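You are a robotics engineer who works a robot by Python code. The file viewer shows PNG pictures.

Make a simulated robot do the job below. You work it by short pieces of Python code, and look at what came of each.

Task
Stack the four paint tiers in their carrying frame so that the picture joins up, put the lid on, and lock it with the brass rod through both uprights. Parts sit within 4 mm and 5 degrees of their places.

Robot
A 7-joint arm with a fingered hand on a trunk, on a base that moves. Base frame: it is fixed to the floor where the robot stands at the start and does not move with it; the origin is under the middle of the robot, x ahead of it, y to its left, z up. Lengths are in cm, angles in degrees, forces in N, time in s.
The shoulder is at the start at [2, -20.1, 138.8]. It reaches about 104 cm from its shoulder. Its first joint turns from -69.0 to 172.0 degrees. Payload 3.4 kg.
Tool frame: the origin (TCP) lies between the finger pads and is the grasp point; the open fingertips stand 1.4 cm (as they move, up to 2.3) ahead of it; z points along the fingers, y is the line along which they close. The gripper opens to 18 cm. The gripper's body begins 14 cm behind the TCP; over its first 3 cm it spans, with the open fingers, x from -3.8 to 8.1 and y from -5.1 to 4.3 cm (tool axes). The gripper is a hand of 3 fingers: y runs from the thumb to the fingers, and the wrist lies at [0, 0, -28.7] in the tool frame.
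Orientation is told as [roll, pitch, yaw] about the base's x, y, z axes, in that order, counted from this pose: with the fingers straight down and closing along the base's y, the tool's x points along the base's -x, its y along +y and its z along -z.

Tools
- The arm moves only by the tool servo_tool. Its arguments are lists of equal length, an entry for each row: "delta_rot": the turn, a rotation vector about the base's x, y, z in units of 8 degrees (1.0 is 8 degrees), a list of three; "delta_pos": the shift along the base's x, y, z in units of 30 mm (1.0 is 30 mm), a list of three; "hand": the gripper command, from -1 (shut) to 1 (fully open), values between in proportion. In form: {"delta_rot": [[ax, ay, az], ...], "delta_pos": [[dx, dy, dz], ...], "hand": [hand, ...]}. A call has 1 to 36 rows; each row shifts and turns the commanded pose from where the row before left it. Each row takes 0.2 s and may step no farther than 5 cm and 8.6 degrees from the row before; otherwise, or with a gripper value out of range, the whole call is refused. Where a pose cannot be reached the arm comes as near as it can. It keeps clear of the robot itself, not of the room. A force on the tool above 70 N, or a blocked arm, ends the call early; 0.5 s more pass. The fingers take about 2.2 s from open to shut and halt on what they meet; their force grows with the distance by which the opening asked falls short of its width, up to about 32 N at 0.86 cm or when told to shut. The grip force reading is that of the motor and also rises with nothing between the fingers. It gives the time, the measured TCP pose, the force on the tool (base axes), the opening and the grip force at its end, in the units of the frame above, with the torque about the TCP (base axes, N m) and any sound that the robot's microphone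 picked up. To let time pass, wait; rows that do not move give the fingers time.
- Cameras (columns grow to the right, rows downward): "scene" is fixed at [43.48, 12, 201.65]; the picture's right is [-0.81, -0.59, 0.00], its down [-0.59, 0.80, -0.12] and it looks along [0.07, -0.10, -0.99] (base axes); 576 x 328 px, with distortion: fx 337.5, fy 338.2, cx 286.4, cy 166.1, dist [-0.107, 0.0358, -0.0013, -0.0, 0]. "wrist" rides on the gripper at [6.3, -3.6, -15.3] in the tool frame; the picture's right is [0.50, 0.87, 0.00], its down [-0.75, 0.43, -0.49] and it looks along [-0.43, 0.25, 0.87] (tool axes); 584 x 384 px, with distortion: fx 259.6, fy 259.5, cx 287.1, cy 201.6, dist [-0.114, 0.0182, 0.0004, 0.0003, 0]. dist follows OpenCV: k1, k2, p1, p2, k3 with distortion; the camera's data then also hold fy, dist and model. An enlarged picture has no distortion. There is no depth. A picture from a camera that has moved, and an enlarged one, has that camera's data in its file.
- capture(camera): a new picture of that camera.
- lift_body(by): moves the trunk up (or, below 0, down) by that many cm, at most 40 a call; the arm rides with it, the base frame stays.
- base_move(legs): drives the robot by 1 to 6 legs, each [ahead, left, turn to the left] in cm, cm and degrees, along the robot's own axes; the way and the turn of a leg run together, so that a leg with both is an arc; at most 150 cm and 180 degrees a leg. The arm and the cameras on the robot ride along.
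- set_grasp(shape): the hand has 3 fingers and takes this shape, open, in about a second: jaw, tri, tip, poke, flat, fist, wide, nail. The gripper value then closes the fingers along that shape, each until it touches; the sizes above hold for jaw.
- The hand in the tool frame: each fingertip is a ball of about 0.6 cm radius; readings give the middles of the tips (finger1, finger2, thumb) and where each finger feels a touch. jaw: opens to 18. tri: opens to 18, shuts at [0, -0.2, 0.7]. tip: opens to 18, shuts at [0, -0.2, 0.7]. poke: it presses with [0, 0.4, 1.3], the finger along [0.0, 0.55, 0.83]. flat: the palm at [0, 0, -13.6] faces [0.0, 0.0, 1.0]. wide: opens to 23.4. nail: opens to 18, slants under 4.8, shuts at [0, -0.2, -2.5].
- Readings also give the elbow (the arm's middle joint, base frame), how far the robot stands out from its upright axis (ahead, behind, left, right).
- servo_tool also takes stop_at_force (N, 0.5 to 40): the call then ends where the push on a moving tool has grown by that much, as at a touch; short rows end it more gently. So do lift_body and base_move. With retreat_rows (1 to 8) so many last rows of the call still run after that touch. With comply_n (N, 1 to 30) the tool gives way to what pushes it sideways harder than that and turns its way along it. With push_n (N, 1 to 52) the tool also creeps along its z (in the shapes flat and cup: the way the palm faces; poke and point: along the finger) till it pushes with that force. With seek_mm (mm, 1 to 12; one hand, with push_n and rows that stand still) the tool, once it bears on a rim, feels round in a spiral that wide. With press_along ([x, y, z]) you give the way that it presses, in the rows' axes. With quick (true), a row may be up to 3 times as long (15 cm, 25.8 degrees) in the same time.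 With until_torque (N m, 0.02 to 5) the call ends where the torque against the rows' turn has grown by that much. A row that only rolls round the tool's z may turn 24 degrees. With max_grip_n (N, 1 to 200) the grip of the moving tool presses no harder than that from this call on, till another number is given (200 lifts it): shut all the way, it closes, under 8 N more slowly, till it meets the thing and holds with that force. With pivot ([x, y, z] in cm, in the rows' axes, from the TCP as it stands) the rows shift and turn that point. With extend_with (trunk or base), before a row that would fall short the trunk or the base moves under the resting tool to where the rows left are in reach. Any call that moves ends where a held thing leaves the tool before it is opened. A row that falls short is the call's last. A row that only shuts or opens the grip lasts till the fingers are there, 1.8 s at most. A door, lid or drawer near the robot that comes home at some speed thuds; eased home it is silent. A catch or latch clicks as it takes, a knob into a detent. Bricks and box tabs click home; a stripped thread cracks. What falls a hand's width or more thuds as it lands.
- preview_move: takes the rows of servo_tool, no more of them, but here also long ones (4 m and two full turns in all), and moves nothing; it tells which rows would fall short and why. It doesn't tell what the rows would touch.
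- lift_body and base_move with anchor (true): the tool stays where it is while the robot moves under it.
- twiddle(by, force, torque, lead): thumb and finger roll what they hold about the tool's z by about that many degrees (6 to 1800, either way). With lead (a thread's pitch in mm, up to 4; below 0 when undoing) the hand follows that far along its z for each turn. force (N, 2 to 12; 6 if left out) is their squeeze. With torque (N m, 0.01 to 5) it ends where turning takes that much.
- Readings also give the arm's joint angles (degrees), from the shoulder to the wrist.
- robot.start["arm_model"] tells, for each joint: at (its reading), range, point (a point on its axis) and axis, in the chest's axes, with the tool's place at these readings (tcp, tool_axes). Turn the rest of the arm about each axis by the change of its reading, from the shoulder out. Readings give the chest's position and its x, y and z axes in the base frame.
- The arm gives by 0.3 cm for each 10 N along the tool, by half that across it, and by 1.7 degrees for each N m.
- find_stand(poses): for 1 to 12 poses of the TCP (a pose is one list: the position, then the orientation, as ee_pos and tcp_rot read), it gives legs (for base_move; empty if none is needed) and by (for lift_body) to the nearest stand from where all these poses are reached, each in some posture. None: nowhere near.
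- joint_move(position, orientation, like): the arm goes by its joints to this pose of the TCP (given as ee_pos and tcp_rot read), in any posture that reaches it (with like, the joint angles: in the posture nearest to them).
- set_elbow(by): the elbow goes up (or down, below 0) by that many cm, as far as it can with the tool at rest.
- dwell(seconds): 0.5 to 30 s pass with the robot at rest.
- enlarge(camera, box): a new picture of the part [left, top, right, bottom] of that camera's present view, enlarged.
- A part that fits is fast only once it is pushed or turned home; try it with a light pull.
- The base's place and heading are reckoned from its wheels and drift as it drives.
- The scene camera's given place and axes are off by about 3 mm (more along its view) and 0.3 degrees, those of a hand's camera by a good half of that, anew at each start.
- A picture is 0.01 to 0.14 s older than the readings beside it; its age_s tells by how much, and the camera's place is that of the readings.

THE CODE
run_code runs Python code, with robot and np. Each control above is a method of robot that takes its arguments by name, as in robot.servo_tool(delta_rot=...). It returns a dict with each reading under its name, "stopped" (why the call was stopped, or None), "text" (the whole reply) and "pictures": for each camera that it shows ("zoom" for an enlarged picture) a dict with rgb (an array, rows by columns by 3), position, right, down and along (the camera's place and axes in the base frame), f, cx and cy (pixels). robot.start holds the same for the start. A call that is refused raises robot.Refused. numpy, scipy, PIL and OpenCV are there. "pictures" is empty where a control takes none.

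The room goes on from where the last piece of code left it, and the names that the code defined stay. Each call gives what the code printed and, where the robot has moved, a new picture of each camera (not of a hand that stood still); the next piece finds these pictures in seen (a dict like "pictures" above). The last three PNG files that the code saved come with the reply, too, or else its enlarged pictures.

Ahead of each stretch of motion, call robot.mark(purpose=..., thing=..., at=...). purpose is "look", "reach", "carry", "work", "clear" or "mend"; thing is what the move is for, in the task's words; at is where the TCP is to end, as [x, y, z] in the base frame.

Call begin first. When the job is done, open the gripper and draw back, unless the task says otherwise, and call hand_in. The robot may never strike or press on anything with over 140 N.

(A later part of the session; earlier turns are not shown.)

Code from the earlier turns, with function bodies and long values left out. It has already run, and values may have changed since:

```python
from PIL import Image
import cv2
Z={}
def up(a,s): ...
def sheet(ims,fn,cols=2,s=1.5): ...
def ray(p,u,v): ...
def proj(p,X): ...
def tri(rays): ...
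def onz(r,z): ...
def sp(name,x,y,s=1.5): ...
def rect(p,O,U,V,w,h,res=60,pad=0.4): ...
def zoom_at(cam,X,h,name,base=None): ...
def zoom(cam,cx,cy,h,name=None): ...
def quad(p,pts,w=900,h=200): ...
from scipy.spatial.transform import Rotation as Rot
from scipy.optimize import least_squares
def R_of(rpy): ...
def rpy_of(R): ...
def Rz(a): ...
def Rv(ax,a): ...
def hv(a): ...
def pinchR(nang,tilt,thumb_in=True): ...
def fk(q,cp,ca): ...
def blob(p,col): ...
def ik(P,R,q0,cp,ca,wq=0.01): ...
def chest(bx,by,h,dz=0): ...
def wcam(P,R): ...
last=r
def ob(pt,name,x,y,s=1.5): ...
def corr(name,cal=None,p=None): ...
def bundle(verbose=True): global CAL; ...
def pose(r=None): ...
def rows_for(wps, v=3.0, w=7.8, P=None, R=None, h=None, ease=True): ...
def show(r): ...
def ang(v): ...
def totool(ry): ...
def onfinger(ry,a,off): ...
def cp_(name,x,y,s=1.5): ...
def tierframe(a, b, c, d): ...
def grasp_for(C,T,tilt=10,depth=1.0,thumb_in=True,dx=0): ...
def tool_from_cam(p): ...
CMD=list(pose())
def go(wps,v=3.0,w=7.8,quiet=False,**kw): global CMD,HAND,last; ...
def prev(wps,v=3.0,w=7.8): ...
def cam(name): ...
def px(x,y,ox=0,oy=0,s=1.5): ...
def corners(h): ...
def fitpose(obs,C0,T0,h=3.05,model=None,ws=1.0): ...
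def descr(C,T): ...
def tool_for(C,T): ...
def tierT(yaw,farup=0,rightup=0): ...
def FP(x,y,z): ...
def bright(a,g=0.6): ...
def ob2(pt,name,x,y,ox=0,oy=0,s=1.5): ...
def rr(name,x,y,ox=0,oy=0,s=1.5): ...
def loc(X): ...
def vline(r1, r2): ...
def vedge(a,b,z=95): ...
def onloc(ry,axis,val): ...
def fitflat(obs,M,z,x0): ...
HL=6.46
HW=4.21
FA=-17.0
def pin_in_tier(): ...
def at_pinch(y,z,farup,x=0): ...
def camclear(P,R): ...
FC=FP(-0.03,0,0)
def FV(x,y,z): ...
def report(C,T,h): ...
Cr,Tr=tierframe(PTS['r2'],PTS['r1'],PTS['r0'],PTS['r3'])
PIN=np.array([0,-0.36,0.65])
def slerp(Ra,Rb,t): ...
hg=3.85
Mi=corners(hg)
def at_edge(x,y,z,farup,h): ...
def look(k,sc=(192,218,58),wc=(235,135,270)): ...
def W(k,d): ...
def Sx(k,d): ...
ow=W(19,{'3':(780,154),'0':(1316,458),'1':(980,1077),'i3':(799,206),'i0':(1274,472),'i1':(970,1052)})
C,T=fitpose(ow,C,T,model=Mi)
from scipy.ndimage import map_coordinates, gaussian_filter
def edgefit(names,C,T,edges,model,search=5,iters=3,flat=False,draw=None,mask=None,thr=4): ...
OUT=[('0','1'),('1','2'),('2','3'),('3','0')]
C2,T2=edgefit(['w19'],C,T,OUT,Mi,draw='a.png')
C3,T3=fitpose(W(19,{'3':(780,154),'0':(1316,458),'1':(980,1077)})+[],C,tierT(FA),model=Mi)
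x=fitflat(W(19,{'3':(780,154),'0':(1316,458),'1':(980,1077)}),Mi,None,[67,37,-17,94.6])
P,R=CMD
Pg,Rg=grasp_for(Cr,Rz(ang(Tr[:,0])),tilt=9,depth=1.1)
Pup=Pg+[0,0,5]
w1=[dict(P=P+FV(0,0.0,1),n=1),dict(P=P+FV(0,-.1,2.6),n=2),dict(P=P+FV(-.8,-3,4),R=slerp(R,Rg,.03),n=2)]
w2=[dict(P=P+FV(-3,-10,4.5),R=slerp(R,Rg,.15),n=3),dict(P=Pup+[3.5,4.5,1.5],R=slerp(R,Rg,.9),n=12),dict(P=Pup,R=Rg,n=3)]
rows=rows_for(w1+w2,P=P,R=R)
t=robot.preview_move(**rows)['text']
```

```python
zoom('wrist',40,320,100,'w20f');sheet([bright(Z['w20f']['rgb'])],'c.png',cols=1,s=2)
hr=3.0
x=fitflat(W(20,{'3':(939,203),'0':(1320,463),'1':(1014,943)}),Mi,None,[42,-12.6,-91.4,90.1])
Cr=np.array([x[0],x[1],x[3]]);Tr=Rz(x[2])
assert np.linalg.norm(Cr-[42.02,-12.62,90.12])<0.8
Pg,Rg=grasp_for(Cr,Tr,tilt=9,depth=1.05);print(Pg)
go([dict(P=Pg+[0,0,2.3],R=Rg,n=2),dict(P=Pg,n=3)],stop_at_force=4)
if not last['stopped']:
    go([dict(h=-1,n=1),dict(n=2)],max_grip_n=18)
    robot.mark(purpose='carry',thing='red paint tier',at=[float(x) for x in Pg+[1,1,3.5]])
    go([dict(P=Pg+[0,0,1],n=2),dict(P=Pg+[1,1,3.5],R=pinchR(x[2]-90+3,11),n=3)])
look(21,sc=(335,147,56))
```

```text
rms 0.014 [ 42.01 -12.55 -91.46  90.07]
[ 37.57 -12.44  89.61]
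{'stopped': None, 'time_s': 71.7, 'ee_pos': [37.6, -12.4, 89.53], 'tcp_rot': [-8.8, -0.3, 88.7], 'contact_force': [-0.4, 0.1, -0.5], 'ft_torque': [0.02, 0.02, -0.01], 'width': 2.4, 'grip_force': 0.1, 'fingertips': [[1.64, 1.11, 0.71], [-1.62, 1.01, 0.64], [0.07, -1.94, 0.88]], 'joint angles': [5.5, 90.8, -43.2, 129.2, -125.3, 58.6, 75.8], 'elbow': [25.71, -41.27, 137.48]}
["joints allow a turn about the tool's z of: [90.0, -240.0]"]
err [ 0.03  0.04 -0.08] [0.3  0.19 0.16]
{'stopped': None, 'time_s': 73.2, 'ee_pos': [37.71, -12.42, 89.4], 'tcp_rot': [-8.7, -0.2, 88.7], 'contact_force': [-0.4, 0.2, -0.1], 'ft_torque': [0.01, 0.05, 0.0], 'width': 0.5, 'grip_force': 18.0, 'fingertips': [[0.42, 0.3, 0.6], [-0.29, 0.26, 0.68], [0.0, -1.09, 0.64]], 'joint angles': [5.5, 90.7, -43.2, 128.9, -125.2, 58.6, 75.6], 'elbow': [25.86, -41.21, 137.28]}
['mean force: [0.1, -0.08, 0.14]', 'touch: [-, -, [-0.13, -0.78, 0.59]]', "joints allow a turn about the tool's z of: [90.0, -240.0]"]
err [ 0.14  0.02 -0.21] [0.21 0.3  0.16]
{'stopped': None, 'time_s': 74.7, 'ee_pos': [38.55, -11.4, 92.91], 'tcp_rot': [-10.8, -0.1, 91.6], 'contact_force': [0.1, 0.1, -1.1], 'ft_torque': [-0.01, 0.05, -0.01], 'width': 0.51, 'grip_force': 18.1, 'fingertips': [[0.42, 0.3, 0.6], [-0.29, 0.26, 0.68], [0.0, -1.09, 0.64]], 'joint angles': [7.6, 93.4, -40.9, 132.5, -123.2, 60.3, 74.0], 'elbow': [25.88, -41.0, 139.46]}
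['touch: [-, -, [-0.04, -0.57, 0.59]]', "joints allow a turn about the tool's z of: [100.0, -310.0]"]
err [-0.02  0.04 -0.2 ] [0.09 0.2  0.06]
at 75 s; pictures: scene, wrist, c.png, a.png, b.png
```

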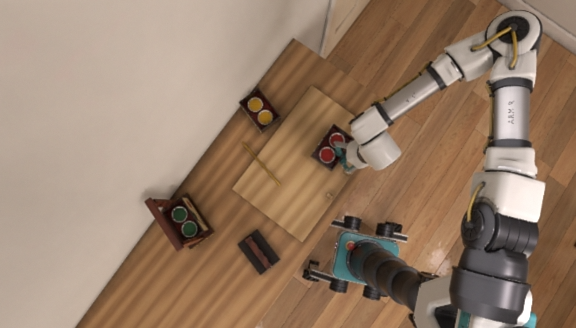

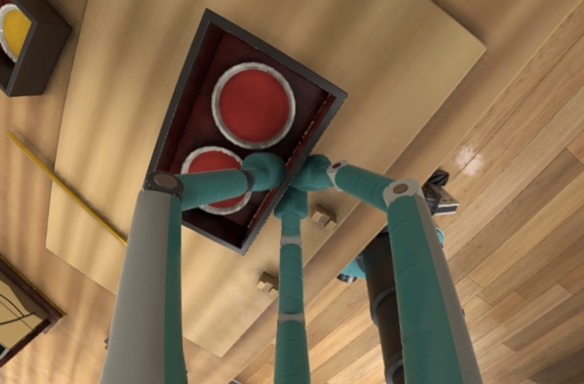

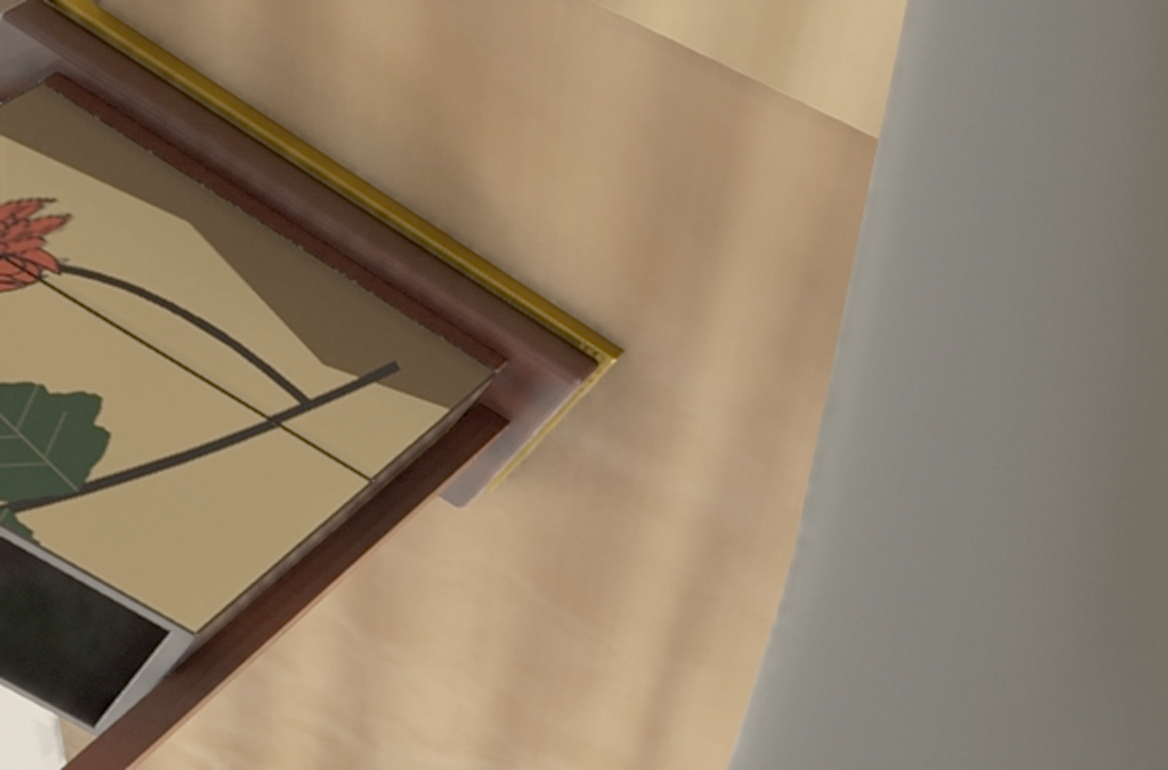

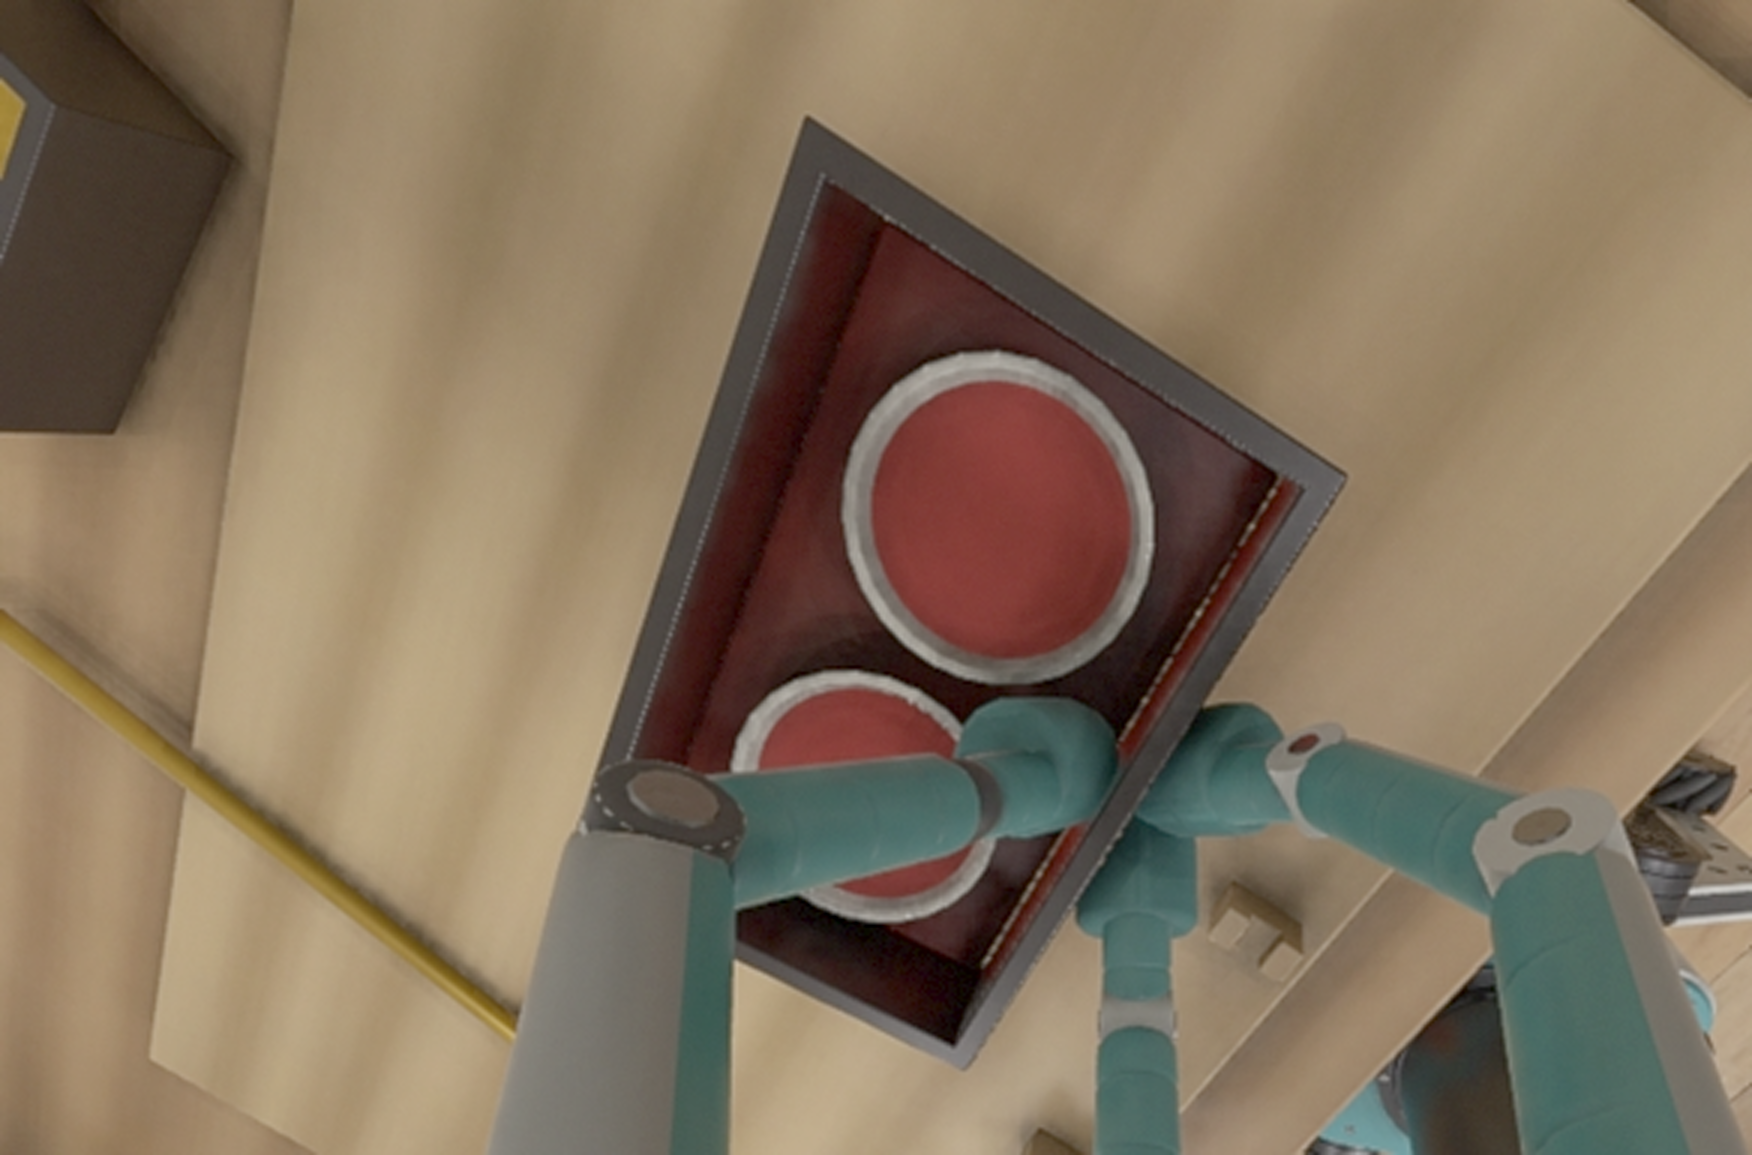

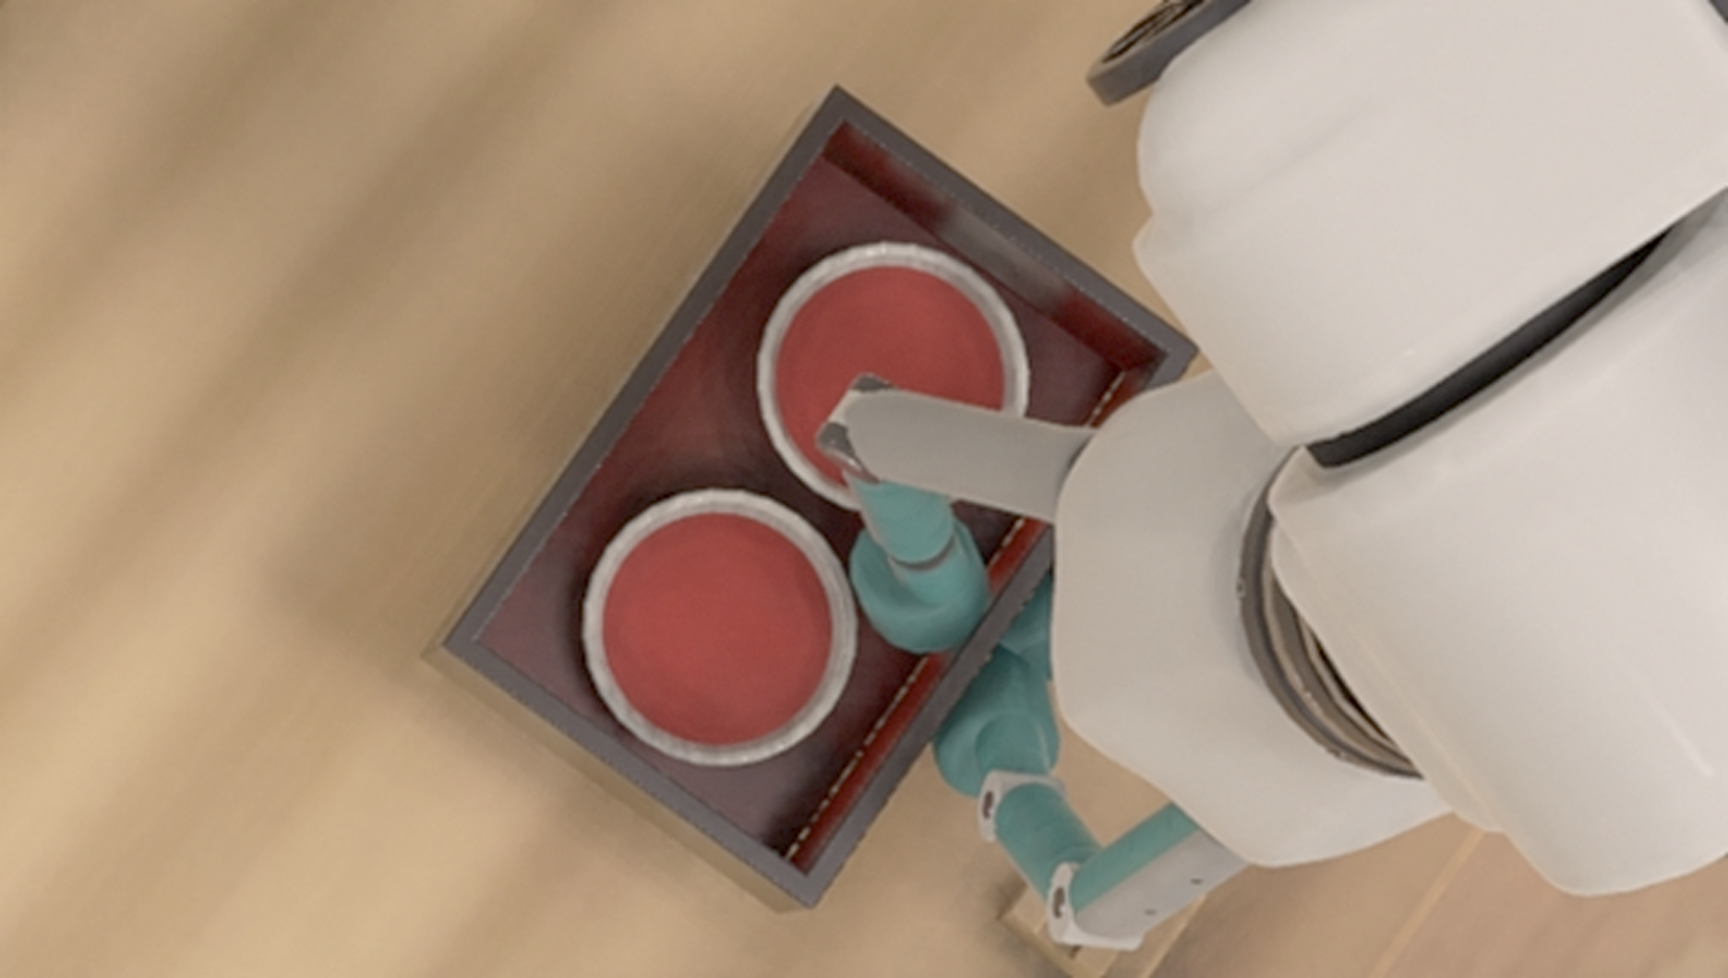

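```python
P,R=pose()
C,T=fitpose(W(21,{'3':(807,113),'0':(1350,475),'1':(964,1071)})+Sx(21,{'3':(838,83),'2':(441,647),'1':(813,909),'0':(1200,347)}),Cr+[1,1,3.5],Tr,model=Mi);print(descr(C,T))
C,T=edgefit(['w21'],C,T,OUT,Mi,search=3);print(descr(C,T),R.T@(C-P),T.T@(P+R@PIN-C))
HELD=(R.T@(C-P),R.T@T)
print('knee shut',onfinger(rr('w21',672,793,s=3),-90,.8),onfinger(rr('w21',1541,826,s=3),30,.8),'distal',onfinger(rr('w21',1302,743,s=3),30,.7))
def handpts(r):
    # spheres (centre, radius) in the tool frame for tip radius r
    t=(r-0.8)/(2.03-0.8);kn=np.array([5.25+.7*t,-7.3-.25*t]);di=np.array([3.4+1.02*t,-2.5-.23*t]);ba=np.array([2.9,-14.3]);ti=np.array([r,.7]);S=[]
    for a in(30,150,-90):
        for (A,B,rad) in[(ti,di,.65),(di,kn,.75),(kn,ba,.85)]:
            for s in np.linspace(0,1,9):
                q=A+(B-A)*s;S.append(np.r_[hv(a)[:2]*q[0],q[1],rad])
    for z in(-14.8,-16.3,-17.8):
        for a in range(0,360,15): S.append(np.r_[hv(a)[:2]*3.8,z,.8])
    for z in(-20,-22):
        for a in range(0,360,30): S.append(np.r_[hv(a)[:2]*2.3,z,.8])
    for z in(-25,-28,-31):
        for a in range(0,360,30): S.append(np.r_[hv(a)[:2]*4.2,z,1.0])
    S+= [[6.8,-3.9,-16.2,1.5],[5,-2.9,-16.2,.8]]
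    return np.array(S)
BOX={'bar':([0.1,0,23.0],[8.35,1.1,.7]),'upN':([-7.0,0,11],[.55,1.45,11.4]),'upF':([7.25,0,11],[.55,1.45,11.4])}
def clear(P,R,r):
    S=handpts(r);Xw=P+S[:,:3]@R.T;X=(Xw-FC)@Rz(FA);o={}
    for k,(c,h) in BOX.items():
        d=np.abs(X-c)-h;o[k]=round(float((np.linalg.norm(np.maximum(d,0),axis=1)+np.minimum(d.max(1),0)-S[:,3]).min()),2)
    o['wall']=round(float((78.3-Xw[:,0]-S[:,3]).min()),2)
    return o
ZG=7.15
for fu in(5,7,9):
    Pf,Rf=at_edge(0.1,-4.17,ZG,fu,hr);print(fu,rpy_of(Rf),clear(Pf,Rf,1.1),clear(Pf+[0,0,.9],Rf,1.1),'open',clear(Pf,Rf,1.8),clear(Pf+[0,0,2],Rf,1.8))
```

```text
fit rms 0.058 max 0.117
C [ 42.85 -11.35  94.19] yaw -88.1  far-up 5.3  right-up 0.9
edgefit n 124 median 0.006 inliers 0.98
C [ 42.83 -11.27  94.16] yaw -88.0  far-up 6.9  right-up 0.9 [-0.01 -4.44 -0.43] [-0.05 -3.99 -1.35]
knee shut (np.float64(5.73), np.float64(-7.1)) (np.float64(4.98), np.float64(-6.92)) distal (np.float64(3.21), np.float64(-2.14))
5 [ -8.93  -0.98 162.6 ] {'bar': 0.81, 'upN': 4.51, 'upF': 2.43, 'wall': 4.02} {'bar': 0.37, 'upN': 4.91, 'upF': 3.25, 'wall': 4.02} open {'bar': 0.65, 'upN': 4.51, 'upF': 2.43, 'wall': 4.02} {'bar': -0.42, 'upN': 5.48, 'upF': 4.28, 'wall': 4.02}
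7 [-10.93  -1.   162.64] {'bar': 1.25, 'upN': 4.86, 'upF': 2.79, 'wall': 4.21} {'bar': 0.77, 'upN': 5.25, 'upF': 3.55, 'wall': 4.21} open {'bar': 1.07, 'upN': 4.86, 'upF': 2.79, 'wall': 4.21} {'bar': -0.03, 'upN': 5.56, 'upF': 4.53, 'wall': 4.21}
9 [-12.93  -1.01 162.67] {'bar': 1.61, 'upN': 5.23, 'upF': 3.19, 'wall': 4.4} {'bar': 1.14, 'upN': 5.59, 'upF': 3.9, 'wall': 4.4} open {'bar': 1.39, 'upN': 5.23, 'upF': 3.19, 'wall': 4.4} {'bar': 0.24, 'upN': 5.62, 'upF': 4.83, 'wall': 4.4}
at 75 s; pictures: none, as the robot has not moved
```

```python
FU=7.0
Pf,Rf=at_edge(0.12,-4.17,ZG,FU,hr)
P1,R1=at_edge(0.12,-10.6,ZG+1.15,FU,hr)
R=CMD[1]
wps=[dict(P=[43,-7,95.6],R=slerp(R,R1,.18),n=3),dict(P=P1+FV(-3,-9,.8),R=slerp(R,R1,.9),n=11),dict(P=P1+FV(0,-4,.1),R=R1,n=3),dict(P=P1,n=4)]
rows=rows_for(wps,P=CMD[0],R=CMD[1]);t=robot.preview_move(**rows)['text'];print(t)
if 'every row is in reach' in t:
    robot.mark(purpose='carry',thing='red paint tier onto the green one',at=[float(x) for x in Pf])
    go(wps)
    look(22,sc=(188,220,56))
```

```text
every row is in reach
fingertips at the last pose, as now bent (base frame): [[64.0, 25.9, 97.2], [63.3, 26.1, 97.1], [64.0, 27.2, 97.4]]
{'stopped': None, 'time_s': 80.1, 'ee_pos': [63.55, 26.32, 97.92], 'tcp_rot': [-10.6, -0.9, 162.5], 'contact_force': [-0.2, 0.3, -1.7], 'ft_torque': [-0.06, 0.03, 0.0], 'width': 0.52, 'grip_force': 18.0, 'fingertips': [[0.42, 0.3, 0.6], [-0.29, 0.26, 0.68], [0.06, -0.93, 0.59]], 'joint angles': [58.1, 27.4, -49.1, 67.4, -121.3, 89.7, -21.4], 'elbow': [42.4, -8.37, 122.26]}
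['touch: [-, -, [0.06, -0.63, 0.51]]', "joints allow a turn about the tool's z of: [210.0, -150.0]"]
err [-0.18  0.04 -0.06] [-0.34  0.01 -0.13]
at 80 s; pictures: scene, wrist, a.png, b.png
```

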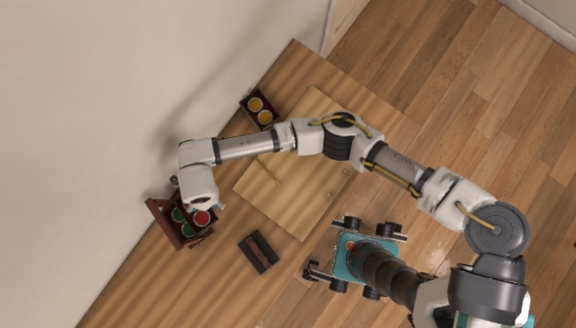

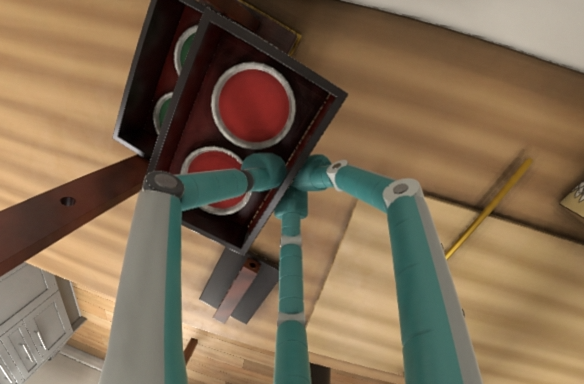

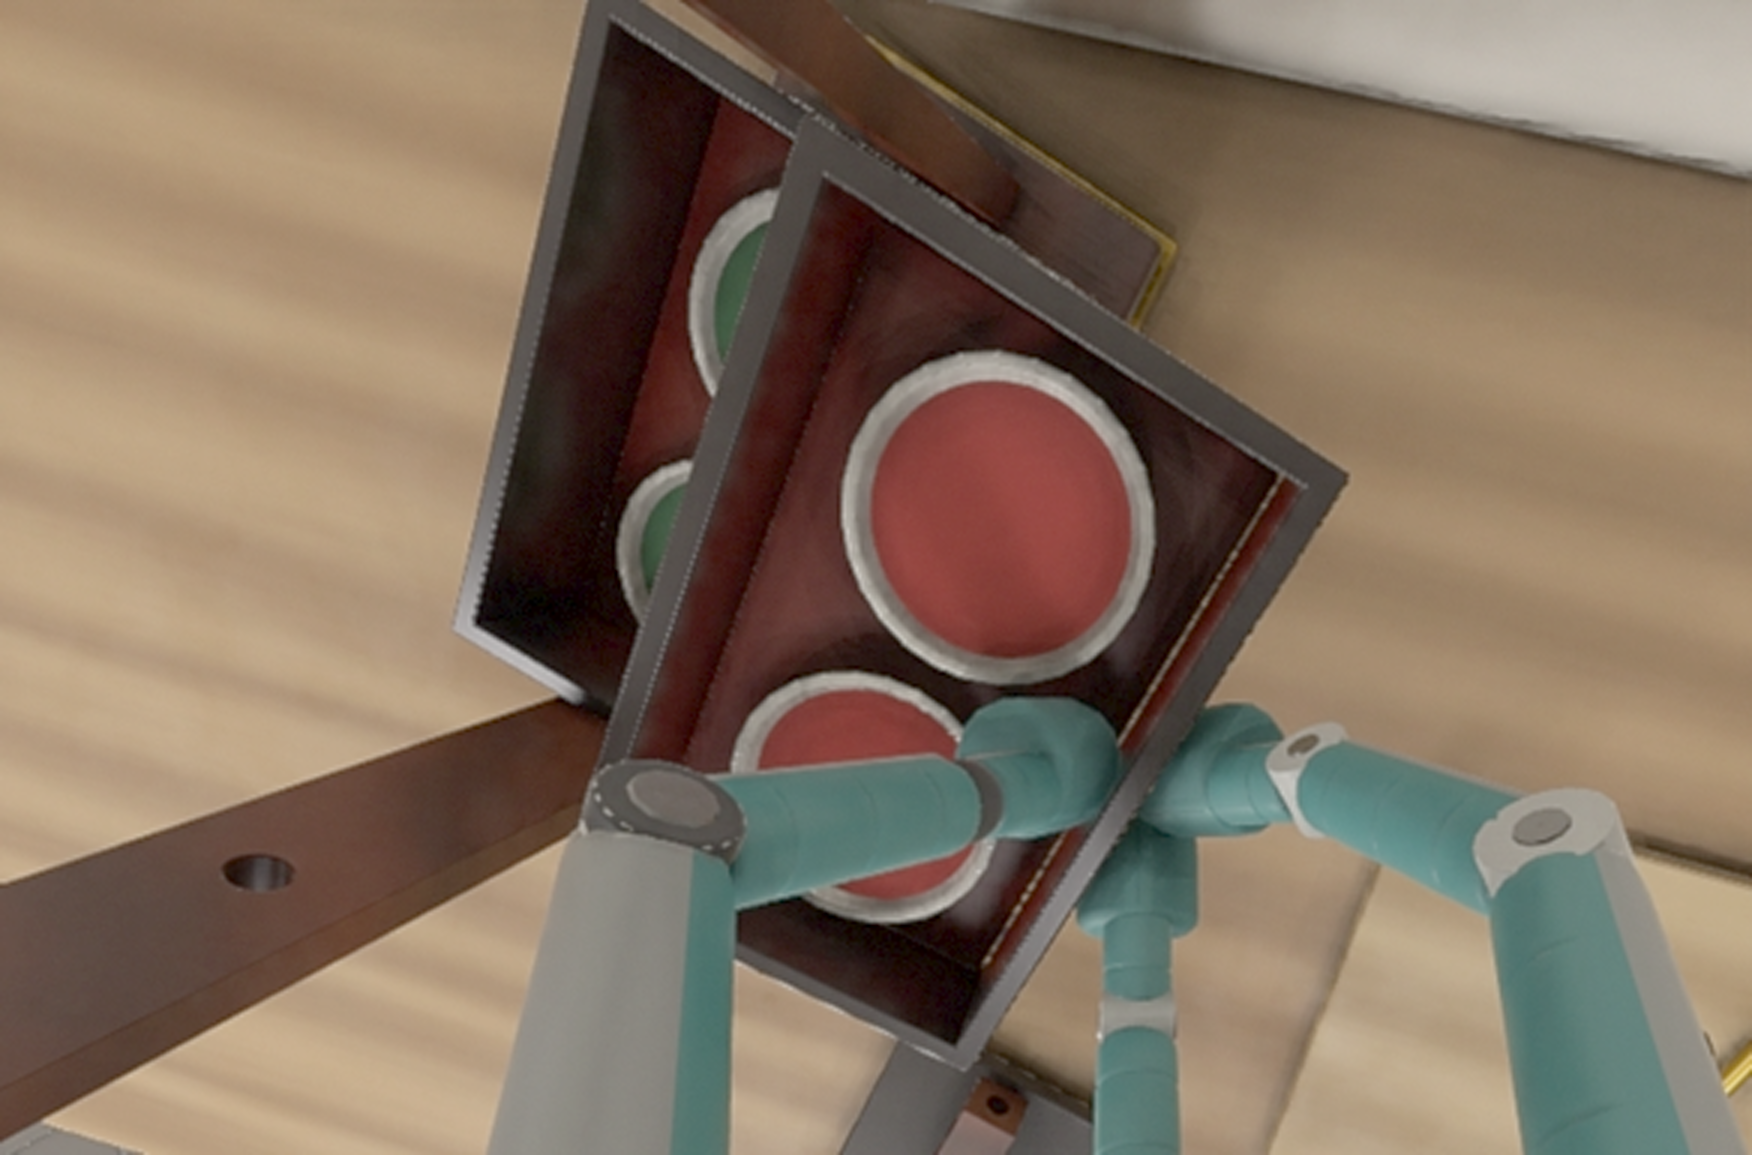

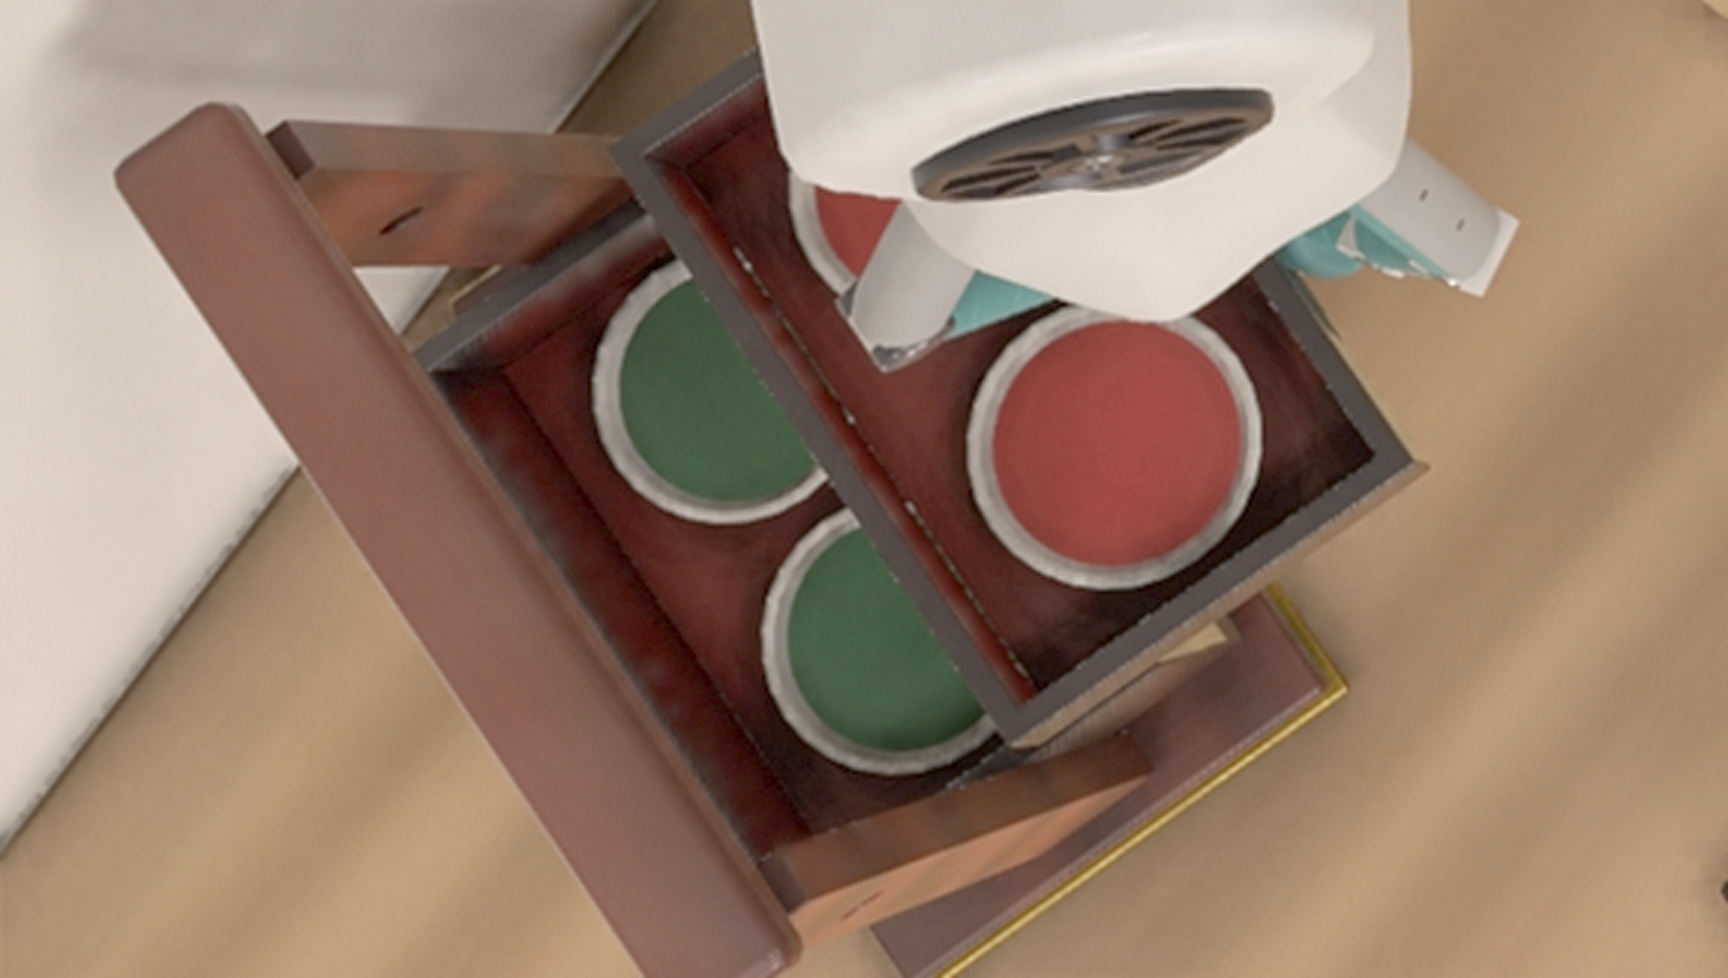

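```python
P,R=pose();C,T=P+R@HELD[0],R@HELD[1];report(C,T,hr)
C,T=edgefit(['w22'],C,T,OUT,Mi,search=2);report(C,T,hr)
Cg_,Tg_=edgefit(['w22'],FP(0.1,0.03,ZG),tierT(FA),[('2','3'),('1','2'),('3','0')],Mi,search=4,flat=True,mask=lambda n,u,v:u*3>780 or v*3>700 or (u*3>600 and v*3>400),draw='a.png');report(Cg_,Tg_,hg)
for xy in [(452,629),(473,625),(608,17),(700,47),(770,88)]: print(onloc(rr('w22',*xy,s=3),2,ZG))
z3=loc(C+T@[HL,HW,0])[2];z2=loc(C+T@[-HL,HW,0])[2];z1=loc(C+T@[-HL,-HW,0])[2]
print('scene red',onloc(rr('s22',608,151,s=3),2,z3),onloc(rr('s22',1007,747,s=3),2,z2),onloc(rr('s22',1415,462,s=3),2,z1))
print('scene green',onloc(rr('s20',774,98,s=3),2,ZG),onloc(rr('s20',1160,662,s=3),2,ZG))
print('hole',onloc(rr('w22',257,873,s=3),0,-6.5))
```

```text
C [64.85 30.4  99.16] yaw -17.1  far-up 6.7  right-up 0.1 | frame [-0.06 -6.79 11.71]
  bottom corners [[-6.53, -10.61, 8.23], [6.39, -10.64, 8.25], [6.41, -2.28, 9.23], [-6.51, -2.25, 9.2]]
edgefit n 91 median 0.008 inliers 0.92
C [64.84 30.35 99.14] yaw -17.3  far-up 8.3  right-up 0.3 | frame [-0.05 -6.84 11.69]
  bottom corners [[-6.51, -10.54, 8.07], [6.41, -10.61, 8.15], [6.44, -2.27, 9.36], [-6.48, -2.21, 9.29]]
edgefit n 62 median 0.008 inliers 0.94
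C [66.91 36.87 94.49] yaw -17.1  far-up 0.0  right-up 0.0 | frame [ 0.02 -0.01  7.04]
  bottom corners [[-6.44, -4.21, 3.19], [6.48, -4.23, 3.19], [6.49, 4.19, 3.19], [-6.43, 4.21, 3.19]]
[-6.35  4.1   7.15]
[-5.97  3.66  7.15]
[5.99 3.7  7.15]
[6.39 2.06 7.15]
[6.46 0.73 7.15]
scene red [ 6.23 -2.73 12.33] [-6.57 -2.64 12.26] [ -6.58 -11.04  11.04]
scene green [ 6.34 -4.41  7.15] [-6.49 -4.43  7.15]
hole [-6.5   0.03 15.37]
at 80 s; pictures: a.png
```

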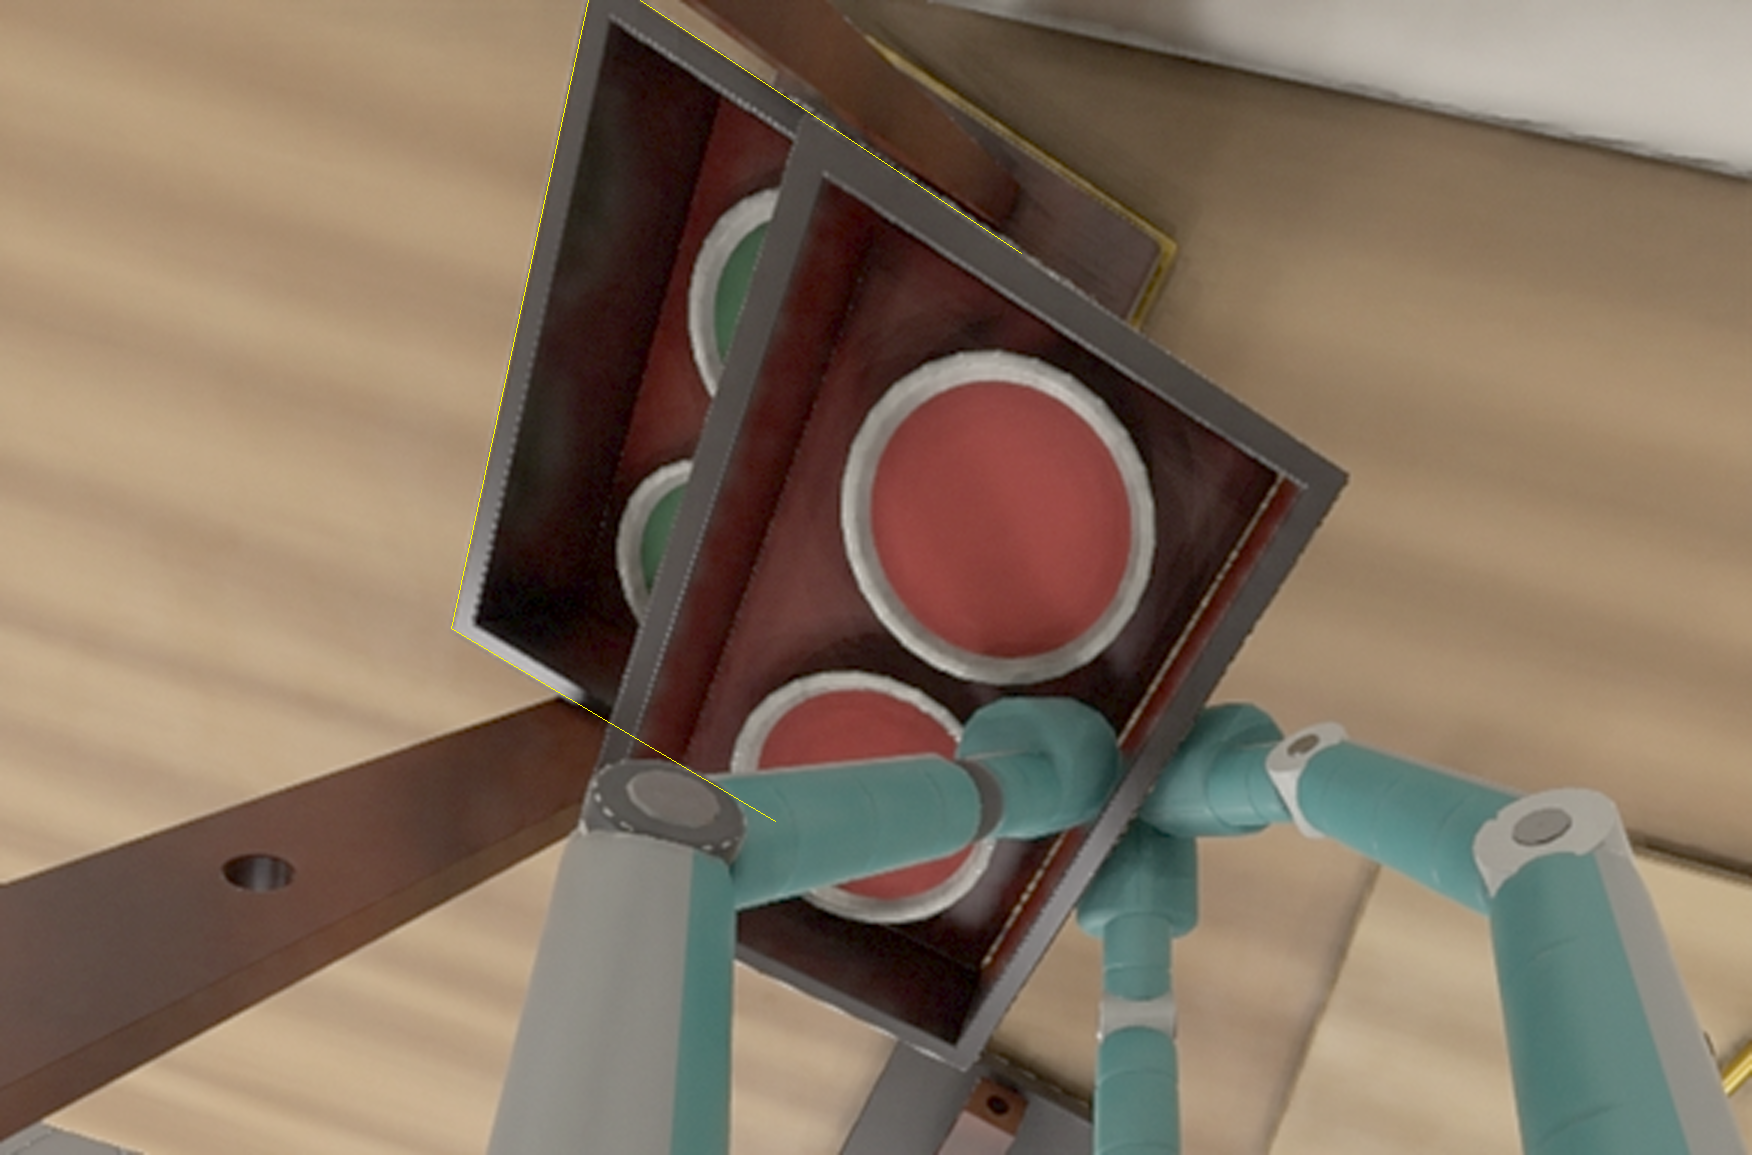

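```python
P0=P.copy();xt=loc(P0)[0]+0.16
go([dict(P=CMD[0]+FV(0.12,0.35,0),n=2)],quiet=True)
ex=xt-loc(pose()[0])[0];print('ex',ex,loc(pose()[0])-loc(P0))
if abs(ex)<0.13:
    Pb=CMD[0]+FV(ex*.7-0.03,loc(P0)[1]+6.38-loc(CMD[0])[1],-0.15)
    go([dict(P=CMD[0]+FV(ex*.7,.9,0),n=3),dict(P=Pb,n=9)],stop_at_force=3)
    P,R=pose();print(loc(P)-loc(P0));report(P+R@HELD[0],R@HELD[1],hr);print(clear(P,R,1.1))
look(23,sc=(188,220,56))
```

```text
err [-0.06 -0.06 -0.15] [-0.34  0.01 -0.03]
ex -0.10959299313011511 [ 0.27  0.28 -0.09]
{'stopped': None, 'time_s': 84.2, 'ee_pos': [65.53, 32.23, 97.76], 'tcp_rot': [-10.6, -0.9, 162.5], 'contact_force': [0.4, -0.4, -0.8], 'ft_torque': [-0.05, 0.01, 0.0], 'width': 0.52, 'grip_force': 18.0, 'fingertips': [[0.42, 0.3, 0.6], [-0.29, 0.26, 0.68], [0.06, -0.93, 0.59]], 'joint angles': [63.1, 18.2, -50.6, 53.2, -123.5, 86.8, -24.5], 'elbow': [42.64, -1.87, 123.72]}
['touch: [-, -, [0.04, -0.53, 0.64]]', "joints allow a turn about the tool's z of: [210.0, -150.0]"]
err [-0.08 -0.13 -0.07] [-0.34  0.01 -0.13]
[ 0.17  6.23 -0.16]
C [66.83 36.31 99.  ] yaw -17.1  far-up 6.7  right-up 0.1 | frame [ 0.1  -0.56 11.55]
  bottom corners [[-6.36, -4.38, 8.07], [6.56, -4.41, 8.09], [6.58, 3.95, 9.07], [-6.34, 3.98, 9.04]]
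{'bar': 0.9, 'upN': 5.31, 'upF': 3.65, 'wall': 4.28}
at 84 s; pictures: scene, wrist, a.png, b.png
```

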